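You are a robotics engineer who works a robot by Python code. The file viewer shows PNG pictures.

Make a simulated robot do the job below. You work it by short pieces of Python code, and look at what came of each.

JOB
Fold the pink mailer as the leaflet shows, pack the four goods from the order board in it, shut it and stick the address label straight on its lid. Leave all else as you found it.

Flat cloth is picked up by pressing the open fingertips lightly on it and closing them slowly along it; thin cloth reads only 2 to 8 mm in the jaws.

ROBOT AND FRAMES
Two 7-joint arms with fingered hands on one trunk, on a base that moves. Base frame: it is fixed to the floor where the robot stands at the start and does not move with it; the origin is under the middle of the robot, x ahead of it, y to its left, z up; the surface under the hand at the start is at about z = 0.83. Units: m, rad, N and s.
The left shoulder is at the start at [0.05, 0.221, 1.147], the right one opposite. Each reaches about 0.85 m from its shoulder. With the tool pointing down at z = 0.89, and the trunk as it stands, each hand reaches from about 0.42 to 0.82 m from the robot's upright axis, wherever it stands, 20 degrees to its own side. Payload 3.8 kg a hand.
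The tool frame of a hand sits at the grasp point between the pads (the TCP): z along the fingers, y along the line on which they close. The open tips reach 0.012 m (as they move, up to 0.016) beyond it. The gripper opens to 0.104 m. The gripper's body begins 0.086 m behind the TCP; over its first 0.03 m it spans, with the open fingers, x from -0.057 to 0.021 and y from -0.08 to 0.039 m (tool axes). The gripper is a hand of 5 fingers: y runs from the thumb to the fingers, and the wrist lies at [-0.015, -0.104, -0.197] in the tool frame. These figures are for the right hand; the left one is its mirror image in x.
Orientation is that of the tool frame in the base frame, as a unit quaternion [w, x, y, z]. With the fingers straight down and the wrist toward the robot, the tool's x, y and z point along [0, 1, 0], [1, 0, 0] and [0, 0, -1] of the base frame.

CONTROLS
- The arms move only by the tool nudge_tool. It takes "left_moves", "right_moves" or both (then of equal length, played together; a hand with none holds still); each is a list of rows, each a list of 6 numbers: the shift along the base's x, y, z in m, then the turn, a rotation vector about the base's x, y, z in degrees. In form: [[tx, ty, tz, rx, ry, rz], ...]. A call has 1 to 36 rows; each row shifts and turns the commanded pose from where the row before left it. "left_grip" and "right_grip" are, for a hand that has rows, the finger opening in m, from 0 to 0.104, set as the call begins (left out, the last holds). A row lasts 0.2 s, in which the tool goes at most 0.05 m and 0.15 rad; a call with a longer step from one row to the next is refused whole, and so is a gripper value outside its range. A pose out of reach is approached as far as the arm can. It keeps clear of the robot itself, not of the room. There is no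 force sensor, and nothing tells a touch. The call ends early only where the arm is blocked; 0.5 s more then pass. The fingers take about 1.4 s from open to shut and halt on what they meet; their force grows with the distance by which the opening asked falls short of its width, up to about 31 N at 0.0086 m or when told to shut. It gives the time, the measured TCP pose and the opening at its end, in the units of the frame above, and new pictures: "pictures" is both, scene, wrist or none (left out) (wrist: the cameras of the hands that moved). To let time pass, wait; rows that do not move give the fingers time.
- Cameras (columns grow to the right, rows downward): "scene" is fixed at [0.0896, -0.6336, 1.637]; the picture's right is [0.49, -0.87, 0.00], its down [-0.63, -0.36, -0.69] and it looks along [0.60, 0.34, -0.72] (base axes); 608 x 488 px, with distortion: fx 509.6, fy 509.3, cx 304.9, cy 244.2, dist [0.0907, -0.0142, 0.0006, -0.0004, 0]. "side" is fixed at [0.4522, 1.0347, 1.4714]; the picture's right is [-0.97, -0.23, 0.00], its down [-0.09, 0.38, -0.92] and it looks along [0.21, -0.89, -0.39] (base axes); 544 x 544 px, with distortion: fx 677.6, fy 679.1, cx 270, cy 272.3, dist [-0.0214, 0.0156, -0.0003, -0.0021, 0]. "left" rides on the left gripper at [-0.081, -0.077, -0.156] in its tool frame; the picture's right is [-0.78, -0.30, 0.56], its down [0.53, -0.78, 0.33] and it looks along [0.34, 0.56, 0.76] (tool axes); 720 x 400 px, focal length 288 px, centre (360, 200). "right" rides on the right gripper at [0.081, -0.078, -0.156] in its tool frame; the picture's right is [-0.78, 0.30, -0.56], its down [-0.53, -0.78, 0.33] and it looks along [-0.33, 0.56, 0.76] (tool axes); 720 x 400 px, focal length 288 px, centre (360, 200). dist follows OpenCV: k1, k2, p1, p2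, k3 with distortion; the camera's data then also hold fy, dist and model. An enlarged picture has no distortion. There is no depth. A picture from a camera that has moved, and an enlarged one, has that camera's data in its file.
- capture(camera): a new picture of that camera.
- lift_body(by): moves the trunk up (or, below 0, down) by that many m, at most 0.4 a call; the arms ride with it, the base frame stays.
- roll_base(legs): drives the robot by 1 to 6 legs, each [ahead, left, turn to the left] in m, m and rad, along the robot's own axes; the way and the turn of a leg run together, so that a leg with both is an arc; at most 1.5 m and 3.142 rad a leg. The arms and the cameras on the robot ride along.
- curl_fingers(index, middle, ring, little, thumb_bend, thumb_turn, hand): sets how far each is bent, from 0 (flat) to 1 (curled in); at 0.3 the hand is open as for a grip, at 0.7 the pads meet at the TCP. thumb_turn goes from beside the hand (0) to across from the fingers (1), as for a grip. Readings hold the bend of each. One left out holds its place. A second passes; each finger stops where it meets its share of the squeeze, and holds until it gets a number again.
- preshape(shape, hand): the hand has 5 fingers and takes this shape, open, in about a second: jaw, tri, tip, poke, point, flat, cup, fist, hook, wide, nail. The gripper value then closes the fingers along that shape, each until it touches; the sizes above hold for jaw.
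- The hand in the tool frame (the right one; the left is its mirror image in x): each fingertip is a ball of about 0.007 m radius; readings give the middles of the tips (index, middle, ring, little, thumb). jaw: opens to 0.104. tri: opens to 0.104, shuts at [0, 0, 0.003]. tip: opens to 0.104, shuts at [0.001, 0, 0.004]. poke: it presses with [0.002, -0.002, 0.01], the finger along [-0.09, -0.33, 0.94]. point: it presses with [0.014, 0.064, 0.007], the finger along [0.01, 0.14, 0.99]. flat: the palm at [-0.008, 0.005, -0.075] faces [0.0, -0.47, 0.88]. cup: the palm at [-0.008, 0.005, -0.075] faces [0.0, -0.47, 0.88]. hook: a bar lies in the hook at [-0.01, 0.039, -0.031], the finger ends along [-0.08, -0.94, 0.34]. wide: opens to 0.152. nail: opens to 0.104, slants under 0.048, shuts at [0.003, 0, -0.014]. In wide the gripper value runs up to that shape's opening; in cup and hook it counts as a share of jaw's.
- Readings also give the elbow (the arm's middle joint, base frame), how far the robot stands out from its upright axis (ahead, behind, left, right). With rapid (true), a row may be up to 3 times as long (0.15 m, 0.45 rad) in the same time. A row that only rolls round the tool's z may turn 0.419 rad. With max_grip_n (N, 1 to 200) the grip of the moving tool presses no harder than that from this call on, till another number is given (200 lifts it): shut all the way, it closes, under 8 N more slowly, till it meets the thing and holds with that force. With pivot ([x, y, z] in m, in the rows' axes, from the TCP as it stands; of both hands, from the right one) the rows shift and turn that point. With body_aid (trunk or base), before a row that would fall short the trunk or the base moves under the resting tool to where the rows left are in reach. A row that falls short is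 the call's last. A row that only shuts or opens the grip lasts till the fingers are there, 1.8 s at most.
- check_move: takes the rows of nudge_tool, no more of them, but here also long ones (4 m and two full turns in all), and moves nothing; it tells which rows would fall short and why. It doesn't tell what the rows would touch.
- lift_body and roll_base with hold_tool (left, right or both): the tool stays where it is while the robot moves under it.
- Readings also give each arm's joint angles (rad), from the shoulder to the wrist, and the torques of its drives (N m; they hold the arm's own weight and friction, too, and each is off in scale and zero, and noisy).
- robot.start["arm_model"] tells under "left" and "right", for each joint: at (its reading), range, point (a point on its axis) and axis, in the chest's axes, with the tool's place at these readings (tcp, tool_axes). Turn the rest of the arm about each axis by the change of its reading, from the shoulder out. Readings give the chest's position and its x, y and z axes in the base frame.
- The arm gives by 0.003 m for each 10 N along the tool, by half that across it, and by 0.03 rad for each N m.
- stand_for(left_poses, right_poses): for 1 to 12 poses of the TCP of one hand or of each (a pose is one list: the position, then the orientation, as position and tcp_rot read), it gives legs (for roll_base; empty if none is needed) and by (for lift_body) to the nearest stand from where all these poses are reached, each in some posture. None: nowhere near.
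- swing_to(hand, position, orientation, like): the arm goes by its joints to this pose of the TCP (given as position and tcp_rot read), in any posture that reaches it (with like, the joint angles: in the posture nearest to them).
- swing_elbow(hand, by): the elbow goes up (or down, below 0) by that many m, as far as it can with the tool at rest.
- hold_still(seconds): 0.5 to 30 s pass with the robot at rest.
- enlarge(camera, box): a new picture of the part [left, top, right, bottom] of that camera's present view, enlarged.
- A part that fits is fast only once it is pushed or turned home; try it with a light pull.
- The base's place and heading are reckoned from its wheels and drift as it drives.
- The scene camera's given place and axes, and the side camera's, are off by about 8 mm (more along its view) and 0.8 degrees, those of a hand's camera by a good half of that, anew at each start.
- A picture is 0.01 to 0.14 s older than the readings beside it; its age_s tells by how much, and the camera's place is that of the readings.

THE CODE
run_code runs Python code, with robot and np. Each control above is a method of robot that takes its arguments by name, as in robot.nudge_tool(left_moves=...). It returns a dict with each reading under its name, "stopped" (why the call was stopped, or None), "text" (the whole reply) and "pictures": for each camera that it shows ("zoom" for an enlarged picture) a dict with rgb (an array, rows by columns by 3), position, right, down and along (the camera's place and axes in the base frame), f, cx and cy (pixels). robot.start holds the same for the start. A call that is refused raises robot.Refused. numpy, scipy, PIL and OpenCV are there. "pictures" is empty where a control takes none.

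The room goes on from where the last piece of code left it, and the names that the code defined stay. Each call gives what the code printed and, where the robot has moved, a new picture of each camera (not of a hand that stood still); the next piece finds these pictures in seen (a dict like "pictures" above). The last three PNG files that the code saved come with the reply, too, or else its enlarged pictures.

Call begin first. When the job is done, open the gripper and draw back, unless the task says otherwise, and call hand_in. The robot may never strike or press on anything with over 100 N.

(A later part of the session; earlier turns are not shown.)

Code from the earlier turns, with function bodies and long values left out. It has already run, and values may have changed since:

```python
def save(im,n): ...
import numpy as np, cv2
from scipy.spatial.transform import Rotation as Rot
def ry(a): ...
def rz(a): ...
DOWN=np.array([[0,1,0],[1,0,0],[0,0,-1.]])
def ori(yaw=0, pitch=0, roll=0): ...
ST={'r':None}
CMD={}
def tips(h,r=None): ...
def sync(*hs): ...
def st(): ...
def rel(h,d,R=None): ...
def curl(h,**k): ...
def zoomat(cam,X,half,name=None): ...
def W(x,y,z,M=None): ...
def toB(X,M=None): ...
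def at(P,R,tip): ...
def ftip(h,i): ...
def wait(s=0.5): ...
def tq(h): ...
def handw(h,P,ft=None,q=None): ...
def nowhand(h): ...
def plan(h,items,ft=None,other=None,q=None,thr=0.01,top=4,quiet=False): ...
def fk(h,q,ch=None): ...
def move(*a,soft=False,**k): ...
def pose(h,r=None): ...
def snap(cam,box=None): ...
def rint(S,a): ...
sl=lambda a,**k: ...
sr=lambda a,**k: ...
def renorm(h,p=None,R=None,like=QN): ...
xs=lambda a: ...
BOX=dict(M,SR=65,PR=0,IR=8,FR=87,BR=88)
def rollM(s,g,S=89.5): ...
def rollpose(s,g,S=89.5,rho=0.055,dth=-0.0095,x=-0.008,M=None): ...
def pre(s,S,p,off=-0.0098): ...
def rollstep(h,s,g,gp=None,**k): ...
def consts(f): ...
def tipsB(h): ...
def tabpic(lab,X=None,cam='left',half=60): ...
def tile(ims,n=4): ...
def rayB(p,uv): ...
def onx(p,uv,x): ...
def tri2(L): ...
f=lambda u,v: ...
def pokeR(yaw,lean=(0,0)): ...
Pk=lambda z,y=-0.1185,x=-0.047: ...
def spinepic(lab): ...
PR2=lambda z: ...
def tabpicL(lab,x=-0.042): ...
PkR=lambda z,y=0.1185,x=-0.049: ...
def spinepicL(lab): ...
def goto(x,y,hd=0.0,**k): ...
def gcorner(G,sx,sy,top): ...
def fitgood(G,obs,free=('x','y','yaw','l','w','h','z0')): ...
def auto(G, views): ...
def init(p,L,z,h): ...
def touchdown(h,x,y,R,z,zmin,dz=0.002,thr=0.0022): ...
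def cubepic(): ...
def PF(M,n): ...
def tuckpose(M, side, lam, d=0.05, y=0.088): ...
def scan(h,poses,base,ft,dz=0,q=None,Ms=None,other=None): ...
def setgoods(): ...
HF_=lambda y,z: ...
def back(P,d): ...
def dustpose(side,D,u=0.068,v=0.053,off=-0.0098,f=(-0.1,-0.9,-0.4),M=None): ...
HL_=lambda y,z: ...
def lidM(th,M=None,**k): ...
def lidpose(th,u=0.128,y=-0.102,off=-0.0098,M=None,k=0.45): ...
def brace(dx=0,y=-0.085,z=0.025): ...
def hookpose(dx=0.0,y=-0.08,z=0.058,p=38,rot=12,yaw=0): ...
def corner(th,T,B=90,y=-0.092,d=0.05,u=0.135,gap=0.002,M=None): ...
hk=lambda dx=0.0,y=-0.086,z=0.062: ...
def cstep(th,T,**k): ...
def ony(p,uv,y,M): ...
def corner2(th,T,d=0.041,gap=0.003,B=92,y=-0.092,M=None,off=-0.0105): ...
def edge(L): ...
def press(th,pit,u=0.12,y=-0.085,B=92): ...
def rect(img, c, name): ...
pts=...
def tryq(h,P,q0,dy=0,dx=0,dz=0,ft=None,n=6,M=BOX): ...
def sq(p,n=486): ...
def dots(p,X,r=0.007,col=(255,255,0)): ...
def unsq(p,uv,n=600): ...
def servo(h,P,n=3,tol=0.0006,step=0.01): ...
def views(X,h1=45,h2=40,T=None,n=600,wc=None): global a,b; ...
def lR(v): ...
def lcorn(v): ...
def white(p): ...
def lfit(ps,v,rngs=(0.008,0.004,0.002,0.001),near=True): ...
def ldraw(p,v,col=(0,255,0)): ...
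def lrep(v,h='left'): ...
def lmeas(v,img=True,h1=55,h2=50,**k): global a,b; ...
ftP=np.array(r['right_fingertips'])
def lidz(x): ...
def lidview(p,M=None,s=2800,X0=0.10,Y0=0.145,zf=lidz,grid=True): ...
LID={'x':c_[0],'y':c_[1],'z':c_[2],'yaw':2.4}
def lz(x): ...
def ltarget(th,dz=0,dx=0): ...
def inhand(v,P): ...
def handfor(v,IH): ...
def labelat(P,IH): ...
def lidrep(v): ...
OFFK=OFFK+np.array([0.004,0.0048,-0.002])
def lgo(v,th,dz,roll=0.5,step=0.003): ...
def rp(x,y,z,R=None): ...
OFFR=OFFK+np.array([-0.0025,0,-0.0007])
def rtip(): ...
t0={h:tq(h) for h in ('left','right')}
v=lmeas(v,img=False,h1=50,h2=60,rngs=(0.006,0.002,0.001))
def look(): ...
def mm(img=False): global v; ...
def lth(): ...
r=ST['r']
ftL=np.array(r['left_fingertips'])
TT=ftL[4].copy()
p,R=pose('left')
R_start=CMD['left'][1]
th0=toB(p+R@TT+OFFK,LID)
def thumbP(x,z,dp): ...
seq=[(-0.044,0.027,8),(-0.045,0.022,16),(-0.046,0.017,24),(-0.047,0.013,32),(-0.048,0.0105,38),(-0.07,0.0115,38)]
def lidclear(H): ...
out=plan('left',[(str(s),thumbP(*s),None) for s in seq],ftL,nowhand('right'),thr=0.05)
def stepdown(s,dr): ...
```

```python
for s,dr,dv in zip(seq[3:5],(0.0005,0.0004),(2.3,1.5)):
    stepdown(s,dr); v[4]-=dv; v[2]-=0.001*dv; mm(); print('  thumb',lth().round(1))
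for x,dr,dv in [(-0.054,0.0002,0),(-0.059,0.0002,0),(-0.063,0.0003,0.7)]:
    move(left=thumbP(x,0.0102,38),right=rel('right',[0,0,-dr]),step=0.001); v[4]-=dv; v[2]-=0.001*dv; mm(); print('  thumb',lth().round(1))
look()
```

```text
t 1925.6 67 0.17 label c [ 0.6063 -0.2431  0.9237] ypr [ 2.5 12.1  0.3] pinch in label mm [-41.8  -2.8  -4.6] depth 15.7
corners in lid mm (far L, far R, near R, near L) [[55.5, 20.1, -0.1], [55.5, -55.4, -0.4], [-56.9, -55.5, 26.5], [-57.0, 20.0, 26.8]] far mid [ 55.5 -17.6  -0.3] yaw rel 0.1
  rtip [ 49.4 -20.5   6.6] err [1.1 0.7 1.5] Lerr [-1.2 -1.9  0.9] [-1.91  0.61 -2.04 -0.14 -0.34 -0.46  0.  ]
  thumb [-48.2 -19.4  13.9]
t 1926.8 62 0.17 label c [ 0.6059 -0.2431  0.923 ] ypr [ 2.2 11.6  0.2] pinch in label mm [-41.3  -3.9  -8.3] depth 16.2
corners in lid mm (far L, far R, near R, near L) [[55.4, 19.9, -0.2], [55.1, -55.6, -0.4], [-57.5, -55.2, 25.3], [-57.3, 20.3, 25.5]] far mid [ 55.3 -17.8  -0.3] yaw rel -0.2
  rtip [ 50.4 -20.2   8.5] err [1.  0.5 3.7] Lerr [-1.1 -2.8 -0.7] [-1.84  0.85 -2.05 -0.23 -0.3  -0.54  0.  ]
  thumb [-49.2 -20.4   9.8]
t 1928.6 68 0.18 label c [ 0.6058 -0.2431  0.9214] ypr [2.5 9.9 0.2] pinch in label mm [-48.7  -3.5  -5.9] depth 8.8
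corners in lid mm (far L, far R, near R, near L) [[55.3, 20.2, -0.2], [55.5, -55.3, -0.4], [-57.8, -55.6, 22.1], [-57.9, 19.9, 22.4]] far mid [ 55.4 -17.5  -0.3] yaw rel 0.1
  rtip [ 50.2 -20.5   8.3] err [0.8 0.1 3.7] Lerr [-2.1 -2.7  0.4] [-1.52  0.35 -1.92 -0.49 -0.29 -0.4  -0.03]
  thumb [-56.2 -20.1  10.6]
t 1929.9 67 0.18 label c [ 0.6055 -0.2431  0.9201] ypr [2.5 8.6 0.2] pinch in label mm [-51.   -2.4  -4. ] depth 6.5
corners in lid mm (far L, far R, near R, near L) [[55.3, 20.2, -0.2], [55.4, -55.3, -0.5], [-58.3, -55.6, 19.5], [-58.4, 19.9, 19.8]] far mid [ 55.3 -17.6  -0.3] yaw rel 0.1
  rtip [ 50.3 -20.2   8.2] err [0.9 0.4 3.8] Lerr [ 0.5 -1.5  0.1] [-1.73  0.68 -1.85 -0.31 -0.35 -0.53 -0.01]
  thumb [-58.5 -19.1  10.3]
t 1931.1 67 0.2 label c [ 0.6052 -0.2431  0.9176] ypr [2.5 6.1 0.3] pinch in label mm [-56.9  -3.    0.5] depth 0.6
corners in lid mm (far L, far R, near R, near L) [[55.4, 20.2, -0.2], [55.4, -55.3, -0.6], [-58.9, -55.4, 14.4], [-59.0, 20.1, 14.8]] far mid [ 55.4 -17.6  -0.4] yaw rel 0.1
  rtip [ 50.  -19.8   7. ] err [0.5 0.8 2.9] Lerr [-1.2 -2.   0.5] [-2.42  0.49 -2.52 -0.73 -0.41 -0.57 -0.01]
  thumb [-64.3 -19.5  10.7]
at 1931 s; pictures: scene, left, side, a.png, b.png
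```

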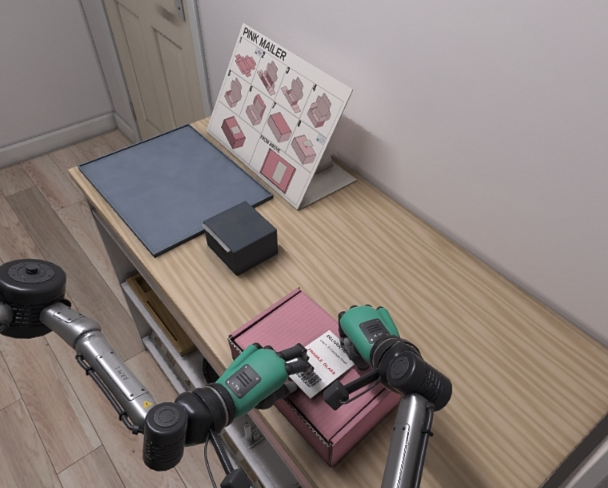

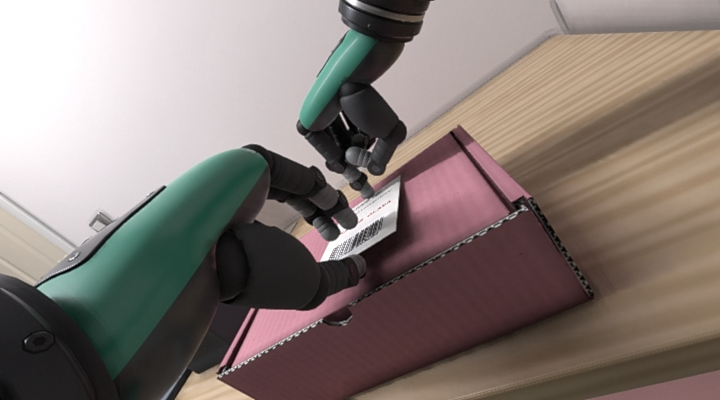

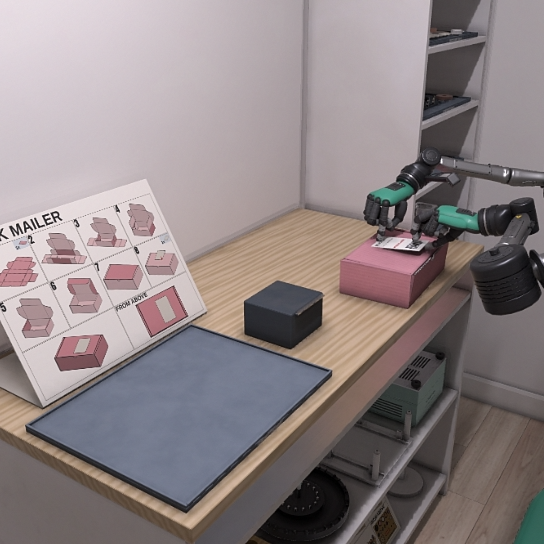

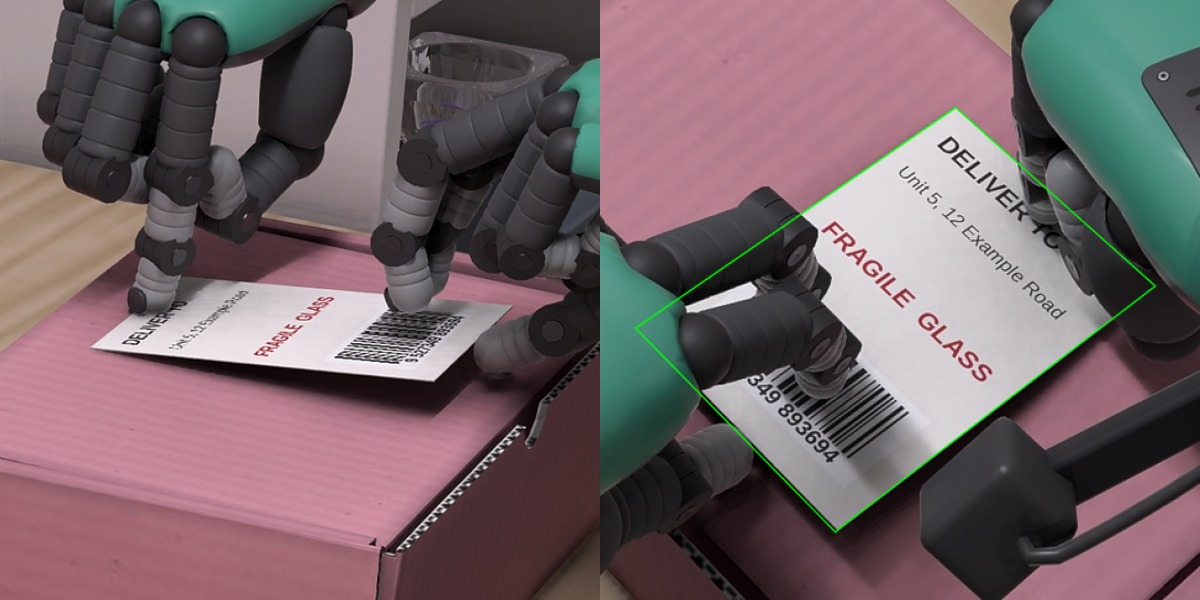

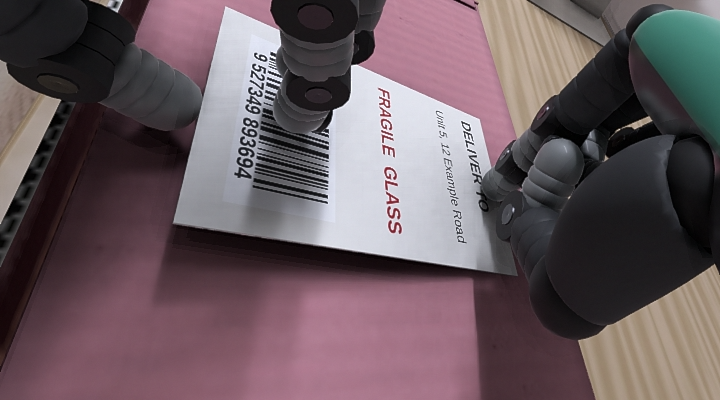

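```python
for x,dr,dv in [(-0.066,0.0,2.5),(-0.070,0.0,5),(-0.074,0.0,0)]:
    move(left=thumbP(x,0.0098,38),step=0.0007); 
    if dv: v[4]=max(-1.4,v[4]-dv); v[2]=W(0,0,0,LID)[2]+0.0575*np.sin(np.radians(v[4]+1.4))
    mm(); print('  thumb',lth().round(1))
look()
```

```text
t 1932.4 69 0.17 label c [ 0.6044 -0.2431  0.9105] ypr [ 2.2 -1.   0.5] pinch in label mm [-56.6  -3.3  14.2] depth 0.9
corners in lid mm (far L, far R, near R, near L) [[55.0, 20.0, 0.0], [54.8, -55.5, -0.6], [-60.2, -55.1, 0.1], [-59.9, 20.3, 0.8]] far mid [ 54.9 -17.8  -0.3] yaw rel -0.2
  rtip [ 49.6 -19.9   6.5] err [0.1 0.7 2.4] Lerr [ 0.7 -2.1  0.4] [-1.84  0.98 -1.91 -0.47 -0.37 -0.35 -0.04]
  thumb [-65.4 -19.7  10.2]
t 1934.1 69 0.19 label c [ 0.6046 -0.2431  0.9104] ypr [ 2.3 -0.9  0.5] pinch in label mm [-61.1  -1.8  14.5] depth -3.6
corners in lid mm (far L, far R, near R, near L) [[55.1, 20.1, -0.1], [55.0, -55.4, -0.8], [-59.9, -55.3, 0.1], [-59.9, 20.2, 0.8]] far mid [ 55.1 -17.7  -0.4] yaw rel -0.1
  rtip [ 49.5 -20.    6.5] err [0.1 0.6 2.4] Lerr [ 0.3 -0.8  0.7] [-1.97  0.66 -2.   -0.45 -0.36 -0.33 -0.05]
  thumb [-69.7 -18.4  10.5]
t 1935.7 74 0.13 label c [ 0.6047 -0.2431  0.9105] ypr [ 2.4 -0.9  0.4] pinch in label mm [-65.2  -2.8  14.5] depth -7.7
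corners in lid mm (far L, far R, near R, near L) [[55.2, 20.2, -0.1], [55.2, -55.3, -0.6], [-59.8, -55.4, 0.2], [-59.8, 20.1, 0.7]] far mid [ 55.2 -17.6  -0.4] yaw rel 0.0
  rtip [ 49.3 -19.7   6.7] err [-0.2  0.9  2.6] Lerr [ 0.3 -1.9  0.7] [-1.99  0.73 -2.11 -0.17 -0.31 -0.37 -0.01]
  thumb [-73.7 -19.5  10.5]
at 1936 s; pictures: scene, left, side, a.png, b.png
```

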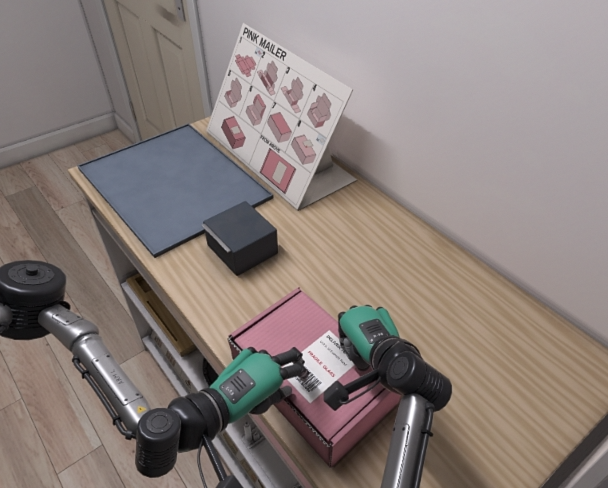

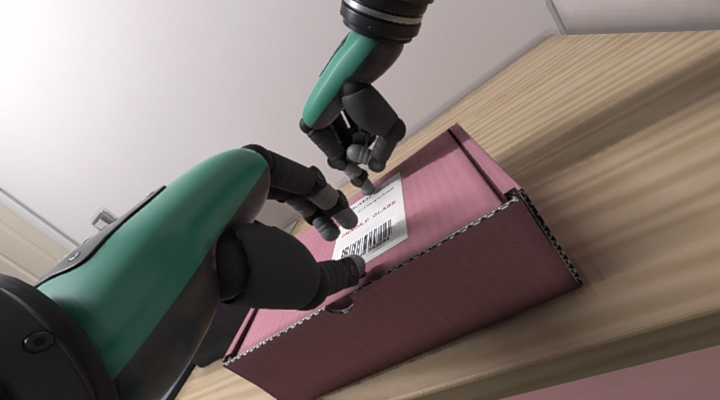

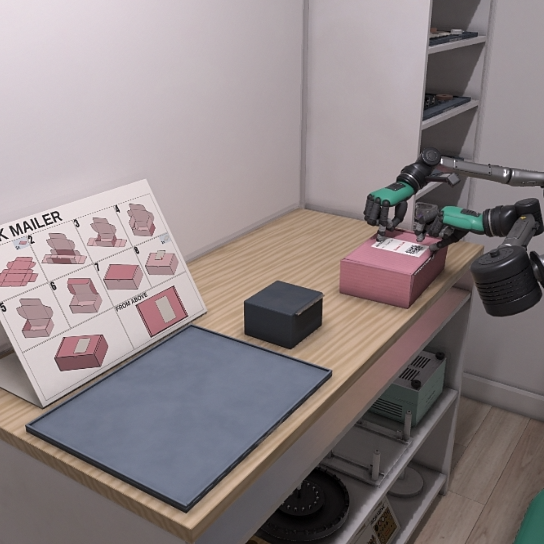

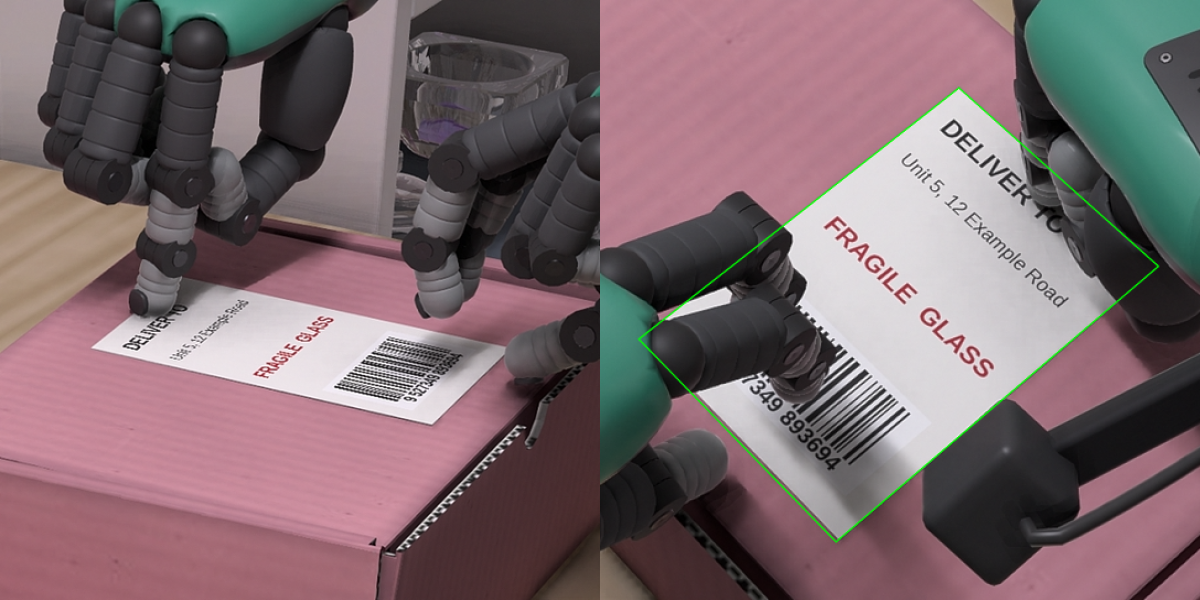

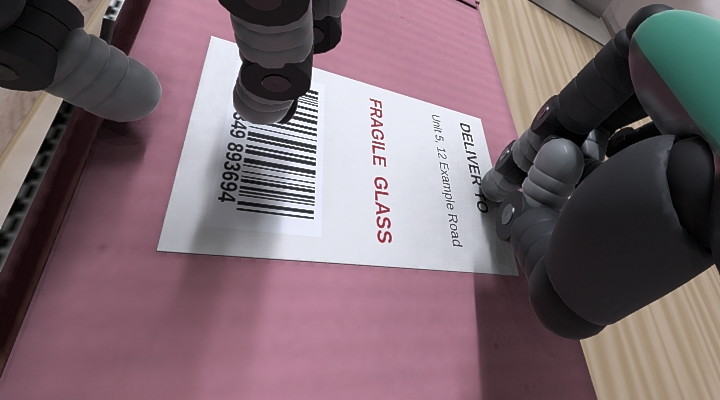

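```python
move(left=[rel('left',[-0.005,0,0.02]),rel('left',[-0.06,0.09,0.07])],step=0.015)
move(right=rel('right',[0,0,-0.002]),step=0.001); wait(1); mm()
RR=CMD['right'][1]
def rp(x,y,z): return at(W(x,y,z+lz(x),LID)-OFFR,RR,ftP[0])
def J(h='right'):
    q=np.array(ST['r'][h+'_joint angles']); p,R,pts,axs=fk(h,q); t=p+R@ftP[0]
    return np.array([np.cross(a_,t-p_) for a_,p_ in zip(axs,pts)])
def pressat(x,y,depth=0.0045,hold=1.0,meas=True):
    global t0
    move(right=rel('right',[0,0,0.012]),step=0.006)
    move(right=rp(x,y,0.016),step=0.02); move(right=rp(x,y,0.0095),step=0.003)
    t0={h:tq(h) for h in ('left','right')}; e0=(pose('right')[0]-CMD['right'][0])[2]
    move(right=rp(x,y,0.0075-depth),step=0.001); wait(hold)
    F=np.linalg.lstsq(J()[:6],-(tq('right')-t0['right'])[:6],rcond=None)[0]
    print('press',x,y,'tip',rtip().round(1),'err z %.1f (free %.1f)'%((pose('right')[0]-CMD['right'][0])[2]*1000,e0*1000),'F',F.round(1))
pressat(-0.002,-0.0176); mm(); look()
```

```text
t 1939.7 89 0.14 label c [ 0.6049 -0.2431  0.9103] ypr [ 2.5 -0.8  0.5] pinch in label mm [-116.3   83.6   81.8] depth -58.8
corners in lid mm (far L, far R, near R, near L) [[55.3, 20.2, -0.4], [55.4, -55.3, -1.0], [-59.6, -55.4, 0.2], [-59.7, 20.1, 0.8]] far mid [ 55.4 -17.6  -0.7] yaw rel 0.1
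  rtip [ 49.2 -20.    6.6] err [-0.2  0.6  4.5] Lerr [ 4.9 -8.3 -2. ] [-2.23  1.04 -2.54 -0.89 -0.59 -0.31 -0.05]
press -0.002 -0.0176 tip [ -1.5 -23.1   4.8] err z 2.3 (free 1.5) F [1.8 1.4 2.4]
t 1945.7 75 0.18 label c [ 0.6048 -0.2431  0.9102] ypr [ 2.2 -0.9  0.6] pinch in label mm [-115.4   84.    81.9] depth -57.9
corners in lid mm (far L, far R, near R, near L) [[55.4, 19.9, -0.4], [55.2, -55.6, -1.2], [-59.8, -55.3, -0.2], [-59.6, 20.2, 0.6]] far mid [ 55.3 -17.8  -0.8] yaw rel -0.2
  rtip [ -1.5 -23.1   4.8] err [ 1.7 -0.   2.3] Lerr [ 5.9 -7.8 -2. ] [-1.49  0.9  -1.7  -0.36 -0.25 -0.59 -0.02]
at 1946 s; pictures: scene, right, left, side, a.png, b.png
```

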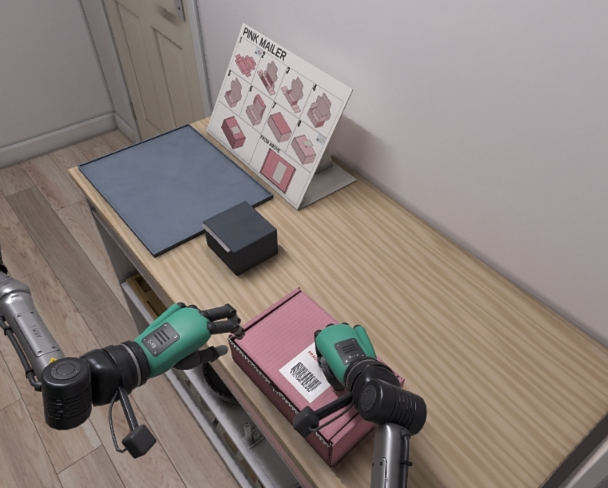

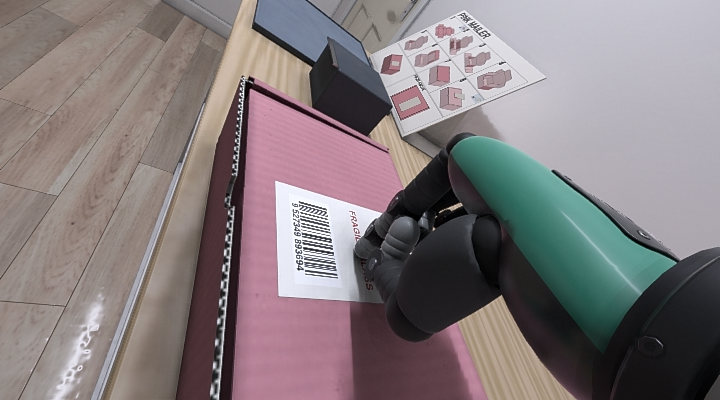

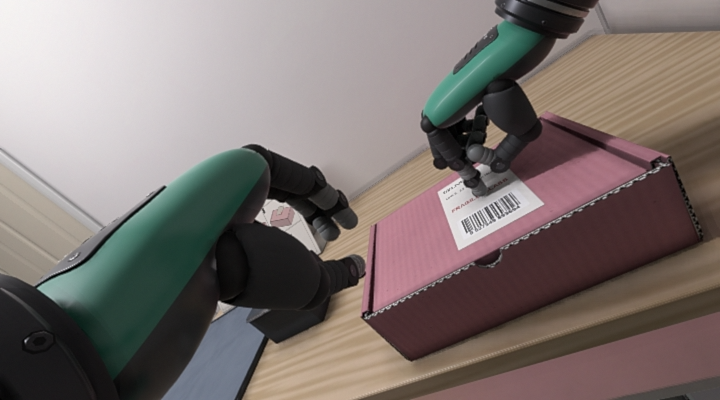

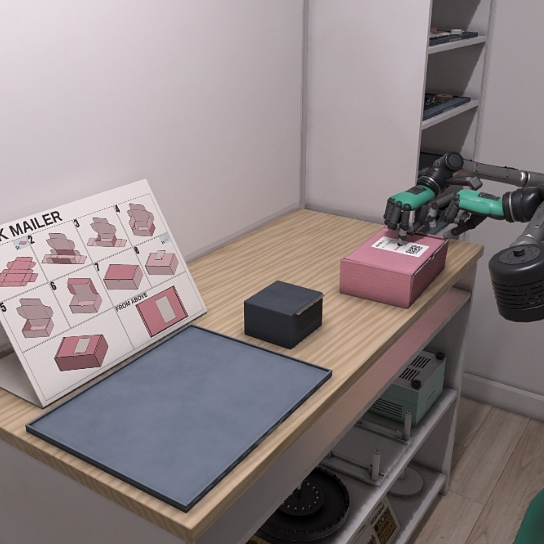

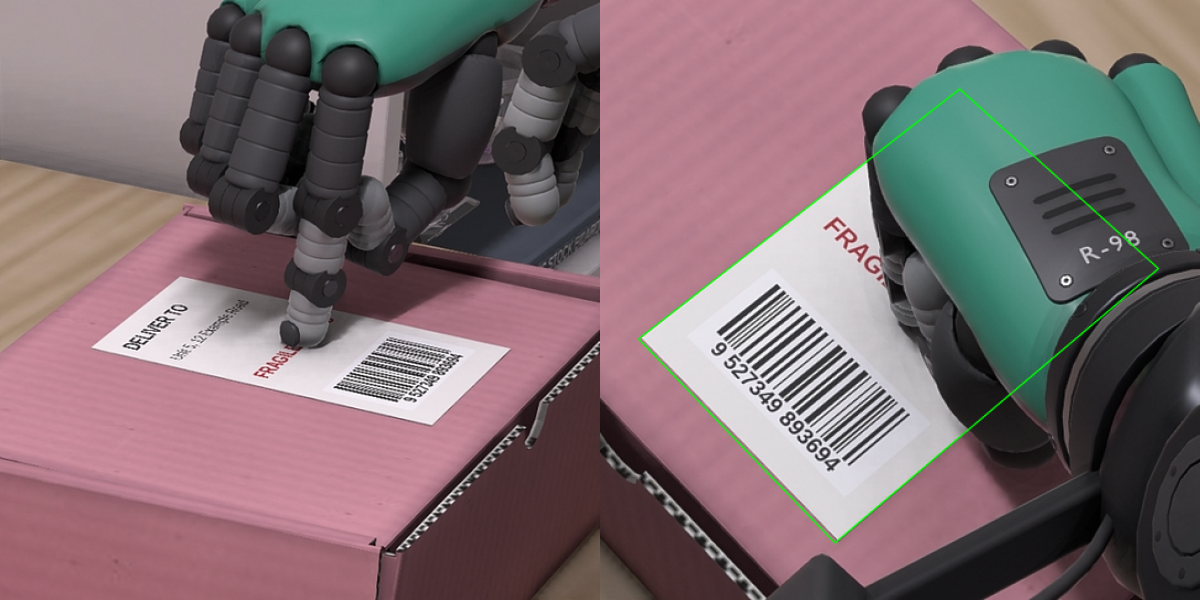

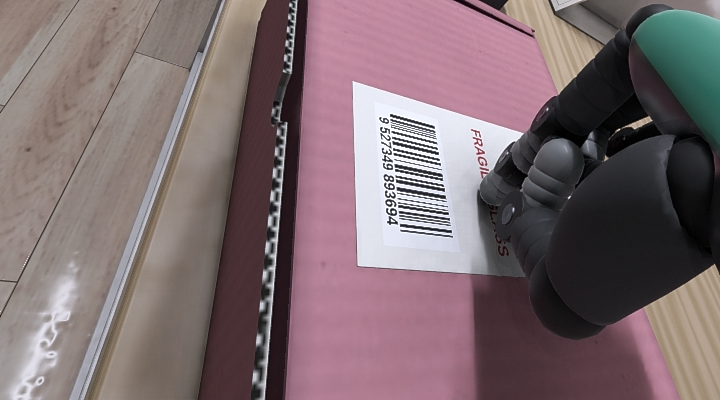

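```python
def Fz(): return np.linalg.lstsq(J()[:6],-(tq('right')-t0['right'])[:6],rcond=None)[0]
def nearz(v):
    C=np.array([toB(c,LID) for c in lcorn(v)]); return (C[2:,2]-lz(C[2:,0])).mean()*1000
for i in range(4):
    move(right=rel('right',[0,0,-0.0018]),step=0.001); wait(0.5)
    v,n,e=lfit([zoomat('side',v[:3],50),zoomat('scene',v[:3],60)],v,rngs=(0.003,0.001))
    F=Fz(); print(i,'F',F.round(1),'tip',rtip().round(1),ftip('right',0),'err',((pose('right')[0]-CMD['right'][0])*1000).round(1),'near z %.1f'%nearz(v))
    if nearz(v)<-1.5 or F[2]>8: break
wait(2); mm(); look()
```

```text
0 F [ 0.6 -0.2  5.7] tip [ -2.1 -22.6   4.8] [0.0019 0.0005 0.0024] err [ 1.3 -0.4  3.8] near z 0.2
1 F [1.4 0.4 6.5] tip [ -2.3 -22.7   4.7] [0.0019 0.0005 0.0024] err [ 1.2 -0.6  5.5] near z 0.1
2 F [-0.9 -2.3 10.2] tip [ -1.7 -20.2   4. ] [0.0022 0.0025 0.0039] err [ 1.1 -0.4  7.3] near z 0.1
t 1951.3 74 0.17 label c [ 0.6049 -0.2431  0.9102] ypr [ 2.3 -0.8  0.5] pinch in label mm [-116.5   82.4   82.7] depth -59.0
corners in lid mm (far L, far R, near R, near L) [[55.4, 20.1, -0.5], [55.3, -55.4, -1.2], [-59.7, -55.3, -0.1], [-59.6, 20.2, 0.6]] far mid [ 55.4 -17.7  -0.9] yaw rel -0.1
  rtip [ -1.8 -21.    4.4] err [ 1.1 -0.6  7.2] Lerr [ 4.9 -9.3 -1.3] [-4.21  0.03 -5.31 -1.66 -0.71 -0.65 -0.09]
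at 1951 s; pictures: scene, side, a.png, b.png
```

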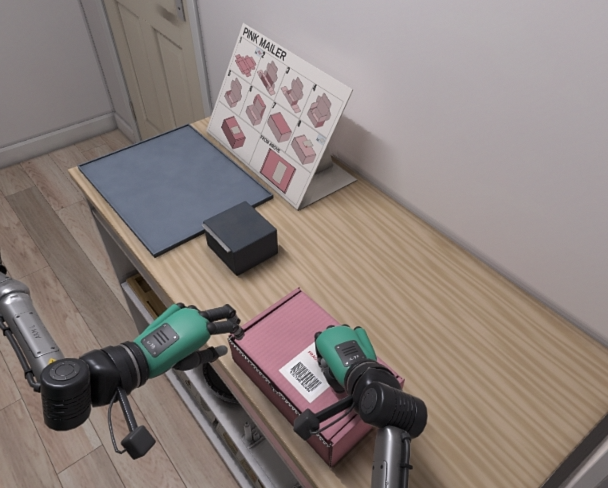

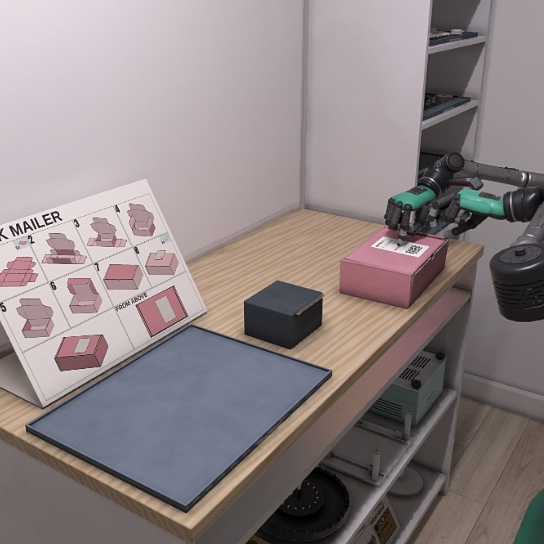

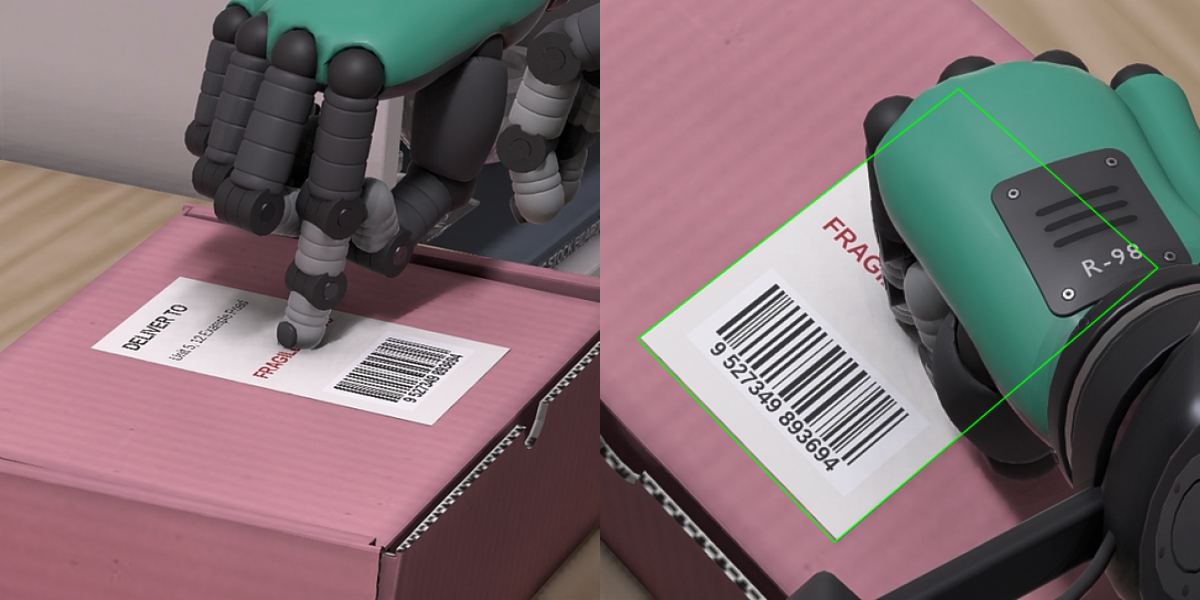

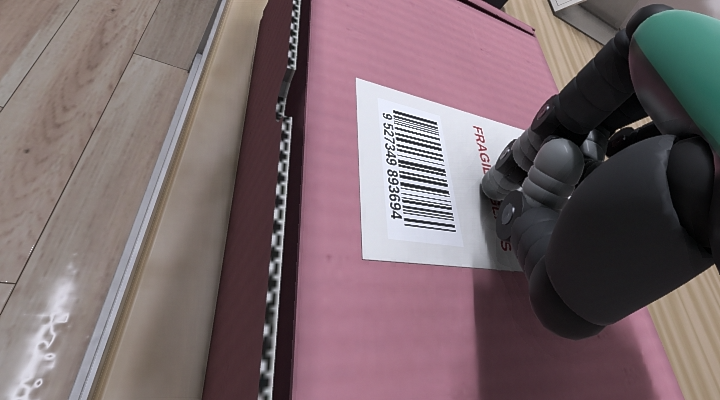

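```python
sync('left')
move(left=(np.array([0.50,-0.03,1.0]),CMD['left'][1]),step=0.02)
pts=[(0.043,0.010),(0.043,-0.0176),(0.043,-0.043),(0.02,-0.0176),(-0.002,-0.043),(-0.002,0.010),(-0.025,-0.0176),(-0.047,0.010),(-0.047,-0.0176),(-0.047,-0.043)]
_=plan('right',[(str(p_),rp(*p_,0.008),None) for p_ in (pts[0],pts[2],pts[7],pts[9])],ftP,nowhand('left'),thr=0.05)
for x,y in pts[:6]:
    pressat(x,y+0.002,depth=0.009,hold=1.5)
mm(); look()
```

```text
short ['left'] [array([-0.0185, -0.1313, -0.0075])]
time: 1952.1
left hand out of reach, approached as far as the arm can: row 1 (row 1: joint 4 at its end (1 is at the shoulder); short by 0.01 m and 0.0 rad)
left joints allow a turn about the tool's z of: [0.0, -1.222]
Traceback (most recent call last):
  File "code223", line 2, in <module>
    move(left=(np.array([0.50,-0.03,1.0]),CMD['left'][1]),step=0.02)
    ~~~~^^^^^^^^^^^^^^^^^^^^^^^^^^^^^^^^^^^^^^^^^^^^^^^^^^^^^^^^^^^^
  File "code38", line 7, in move
    if not ok and not soft: raise Short()
                            ^^^^^^^^^^^^^
Short
at 1952 s; pictures: scene, left, side
```

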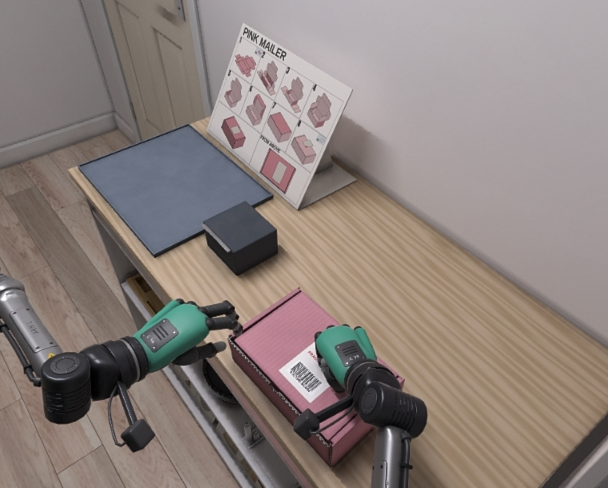

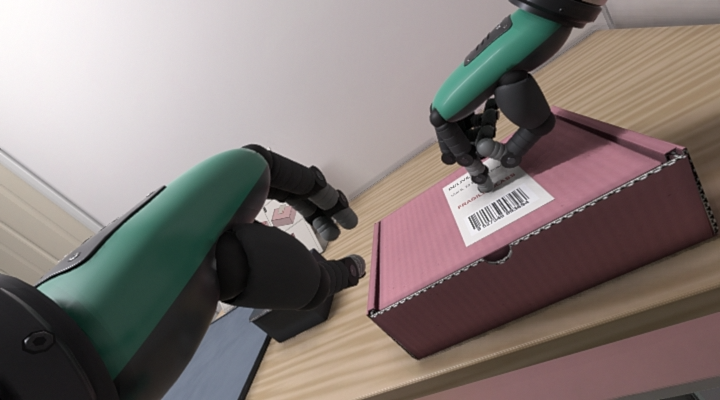

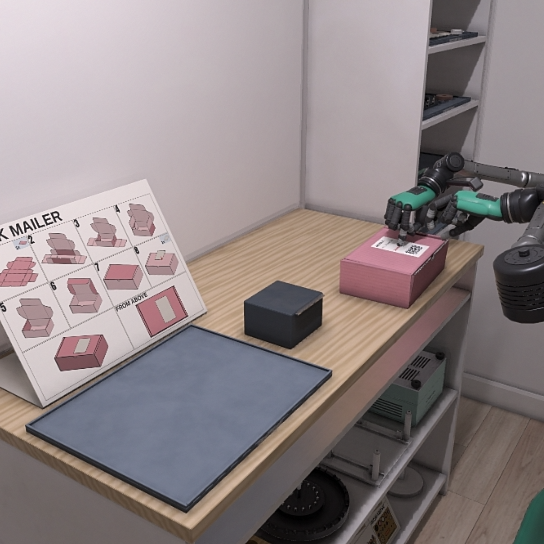

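```python
st()
PLa=[(np.array([0.51,-0.13,1.0]),ori(0,15)),(np.array([0.53,-0.02,1.01]),ori(0,10))]
_=plan('left',[(str(i),P,BOX) for i,P in enumerate(PLa)],None,nowhand('right'),thr=0.06)
move(left=PLa,step=0.02)
pts=[(0.043,0.010),(0.043,-0.0176),(0.043,-0.043),(0.02,-0.0176),(-0.002,-0.043),(-0.002,0.010),(-0.025,-0.0176),(-0.047,0.010),(-0.047,-0.0176),(-0.047,-0.043)]
_=plan('right',[(str(p_),rp(*p_,0.008),None) for p_ in (pts[0],pts[2],pts[7],pts[9])],ftP,nowhand('left'),thr=0.05)
for x,y in pts[:6]:
    pressat(x,y+0.002,depth=0.009,hold=1.5)
mm(); look()
```

```text
left p [ 0.4815 -0.1613  0.9925] err [0. 0. 0.] [0. 0. 0.] gap 0.0187 q [1.248, 0.932, -1.351, 2.512, 0.017, -1.632, 1.433] elb [0.24 0.17 1.06]
right p [ 0.6065 -0.2542  0.9165] err [ 1.2 -0.6  7.3] [0.3 0.1 0.1] gap 0.0001 q [1.155, 0.468, -0.955, 1.382, 1.58, -0.927, -0.675] elb [ 0.3  -0.6   1.01]
t 1952.1 chest [ 0.022 -0.272  1.15 ] base [-0.0863, -0.2646, -0.353]
0 e0 j4:0.19 elb [0.24 0.18 1.09] 
1 e0 j4:0.31 elb [0.17 0.22 1.12] 
(0.043, 0.01) e0 j2:0.69 elb [ 0.33 -0.55  1.03] 
(0.043, -0.043) e0 j2:0.79 elb [ 0.32 -0.58  1.03] 
(-0.047, 0.01) e0 j4:0.91 elb [ 0.29 -0.62  1.01] 
(-0.047, -0.043) e0 j4:0.88 elb [ 0.27 -0.65  1.01] 
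press 0.043 0.012 tip [41.8  8.1  7.3] err z 8.5 (free 1.5) F [ 2.1 -1.   9.3]
press 0.043 -0.015600000000000001 tip [ 43.1 -21.3   6.7] err z 7.9 (free 1.0) F [ 1.8 -0.5  9.3]
press 0.043 -0.040999999999999995 tip [ 42.3 -47.6   7.7] err z 8.9 (free 1.7) F [-0.4 -3.5  9.8]
press 0.02 -0.015600000000000001 tip [ 18.8 -19.7   6.1] err z 7.8 (free 2.4) F [3.5 1.2 7.5]
press -0.002 -0.040999999999999995 tip [ -3.4 -45.2   6.7] err z 8.4 (free 2.1) F [ 1.8 -0.6  8.3]
press -0.002 0.012 tip [-3.   7.1  5.5] err z 7.4 (free 2.6) F [ 2.6 -1.1  8.8]
t 1995.6 51 0.06 label c [ 0.6052 -0.2431  0.9104] ypr [ 2.3 -1.4  0.3] pinch in label mm [-58.3 229.3  96.4] depth -0.8
corners in lid mm (far L, far R, near R, near L) [[55.8, 20.0, 0.2], [55.6, -55.5, -0.2], [-59.3, -55.2, -0.3], [-59.2, 20.3, 0.1]] far mid [ 55.7 -17.8   0. ] yaw rel -0.1
  rtip [-3.   7.1  5.5] err [ 0.7 -0.7  7.4] Lerr [ 2.6 -0.9 -1.1] [-5.1   0.26 -5.03 -0.77 -0.33 -1.07 -0.07]
at 1996 s; pictures: scene, right, left, side, a.png, b.png
```

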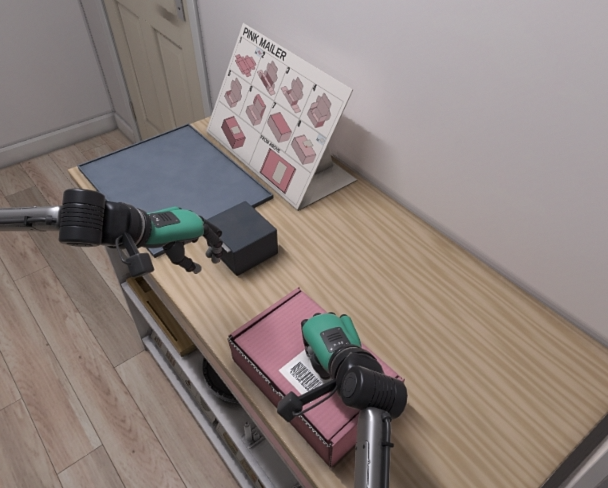

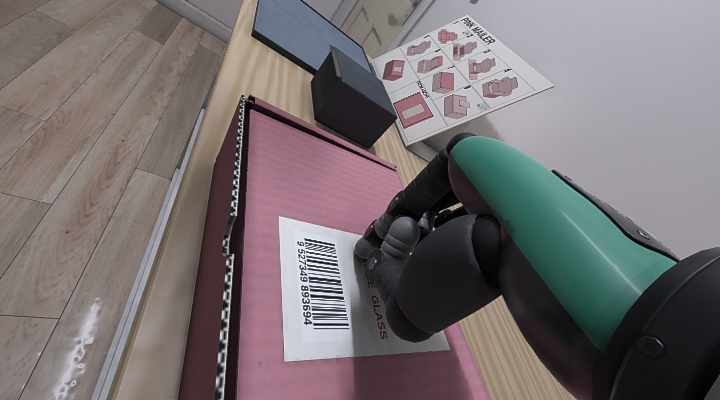

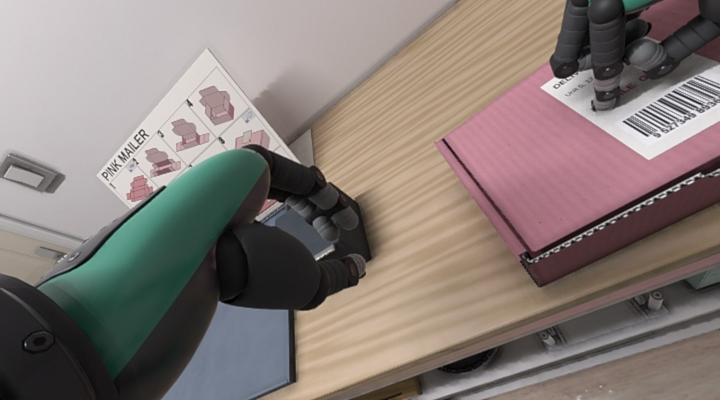

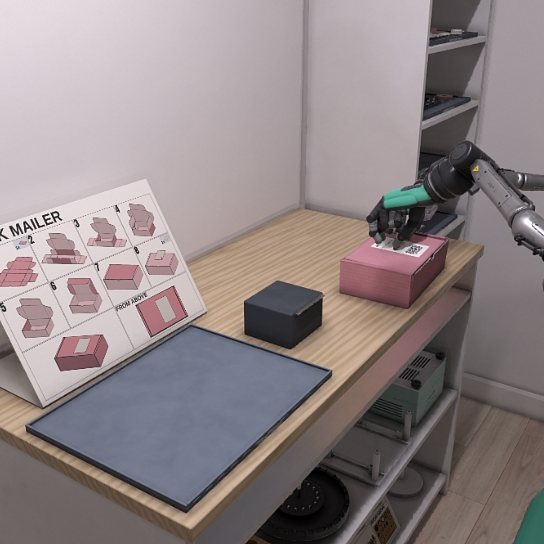

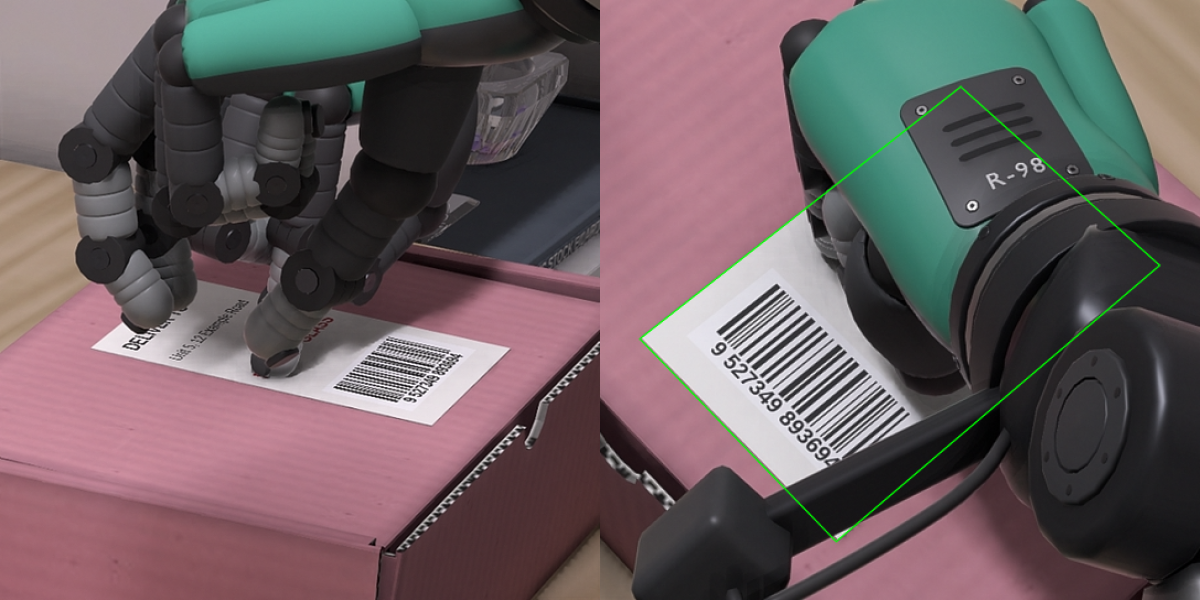

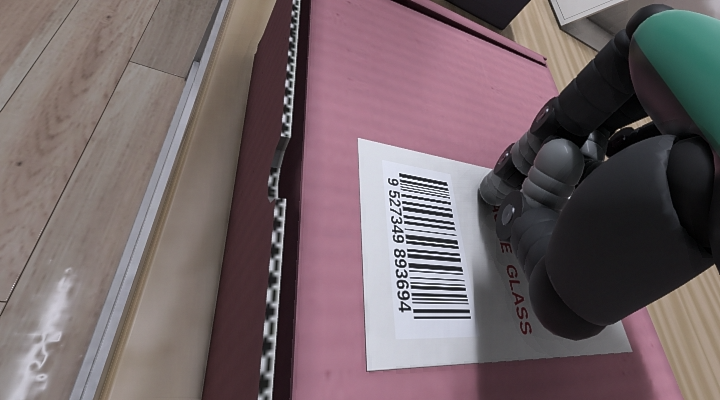

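```python
for x,y in pts[6:]:
    pressat(x,y+0.002,depth=0.008,hold=1.5)
move(right=rel('right',[0,0,0.015]),step=0.004)
move(right=[rel('right',[0,0,0.06]),(np.array([0.53,-0.48,1.03]),CMD['right'][1])],left=(np.array([0.53,-0.02,1.08]),ori(0,10)),step=0.02,soft=True)
st(); wait(3)
v,n,e=lfit([zoomat('side',v[:3],50),zoomat('scene',v[:3],60)],v,rngs=(0.003,0.001)); lidrep(v)
pC=snap('scene',[210,280,430,470]); pS=zoomat('side',W(0,0,0.06),62)
save(lidview(pC,grid=False),'a.png'); save(pS['rgb'],'b.png'); save(pC['rgb'],'c.png')
```

```text
press -0.025 -0.015600000000000001 tip [-25.3 -22.1   4.6] err z 6.8 (free 2.3) F [-0.1 -1.7 10.1]
press -0.047 0.012 tip [-47.6   7.2   4. ] err z 6.7 (free 1.5) F [ 1.8 -0.4  9. ]
press -0.047 -0.015600000000000001 tip [-47.1 -22.8   4.1] err z 5.8 (free 0.5) F [-0.9 -2.9  7.9]
press -0.047 -0.040999999999999995 tip [-47.9 -44.3   3.8] err z 7.1 (free 0.5) F [-1.5 -1.   8.9]
left p [ 0.5298 -0.0198  1.079 ] err [-0.2  0.2 -1. ] [-0.1  0.  -0.1] gap 0.0184 q [1.473, 1.243, -0.953, 2.145, 1.096, -1.395, 0.85] elb [0.18 0.22 1.14]
right p [ 0.5306 -0.4795  1.0307] err [0.6 0.5 0.7] [ 0.1  0.2 -0. ] gap 0.0001 q [1.061, 1.077, -0.634, 1.7, 2.004, -1.216, -0.796] elb [ 0.2  -0.74  1.07]
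t 2027.7 chest [ 0.023 -0.272  1.15 ] base [-0.0863, -0.2646, -0.353]
corners in lid mm (far L, far R, near R, near L) [[55.3, 20.1, -0.0], [55.2, -55.4, -0.6], [-59.8, -55.2, -0.0], [-59.7, 20.3, 0.6]] far mid [ 55.3 -17.6  -0.3] yaw rel -0.1
at 2031 s; pictures: scene, right, left, side, a.png, b.png, c.png
```

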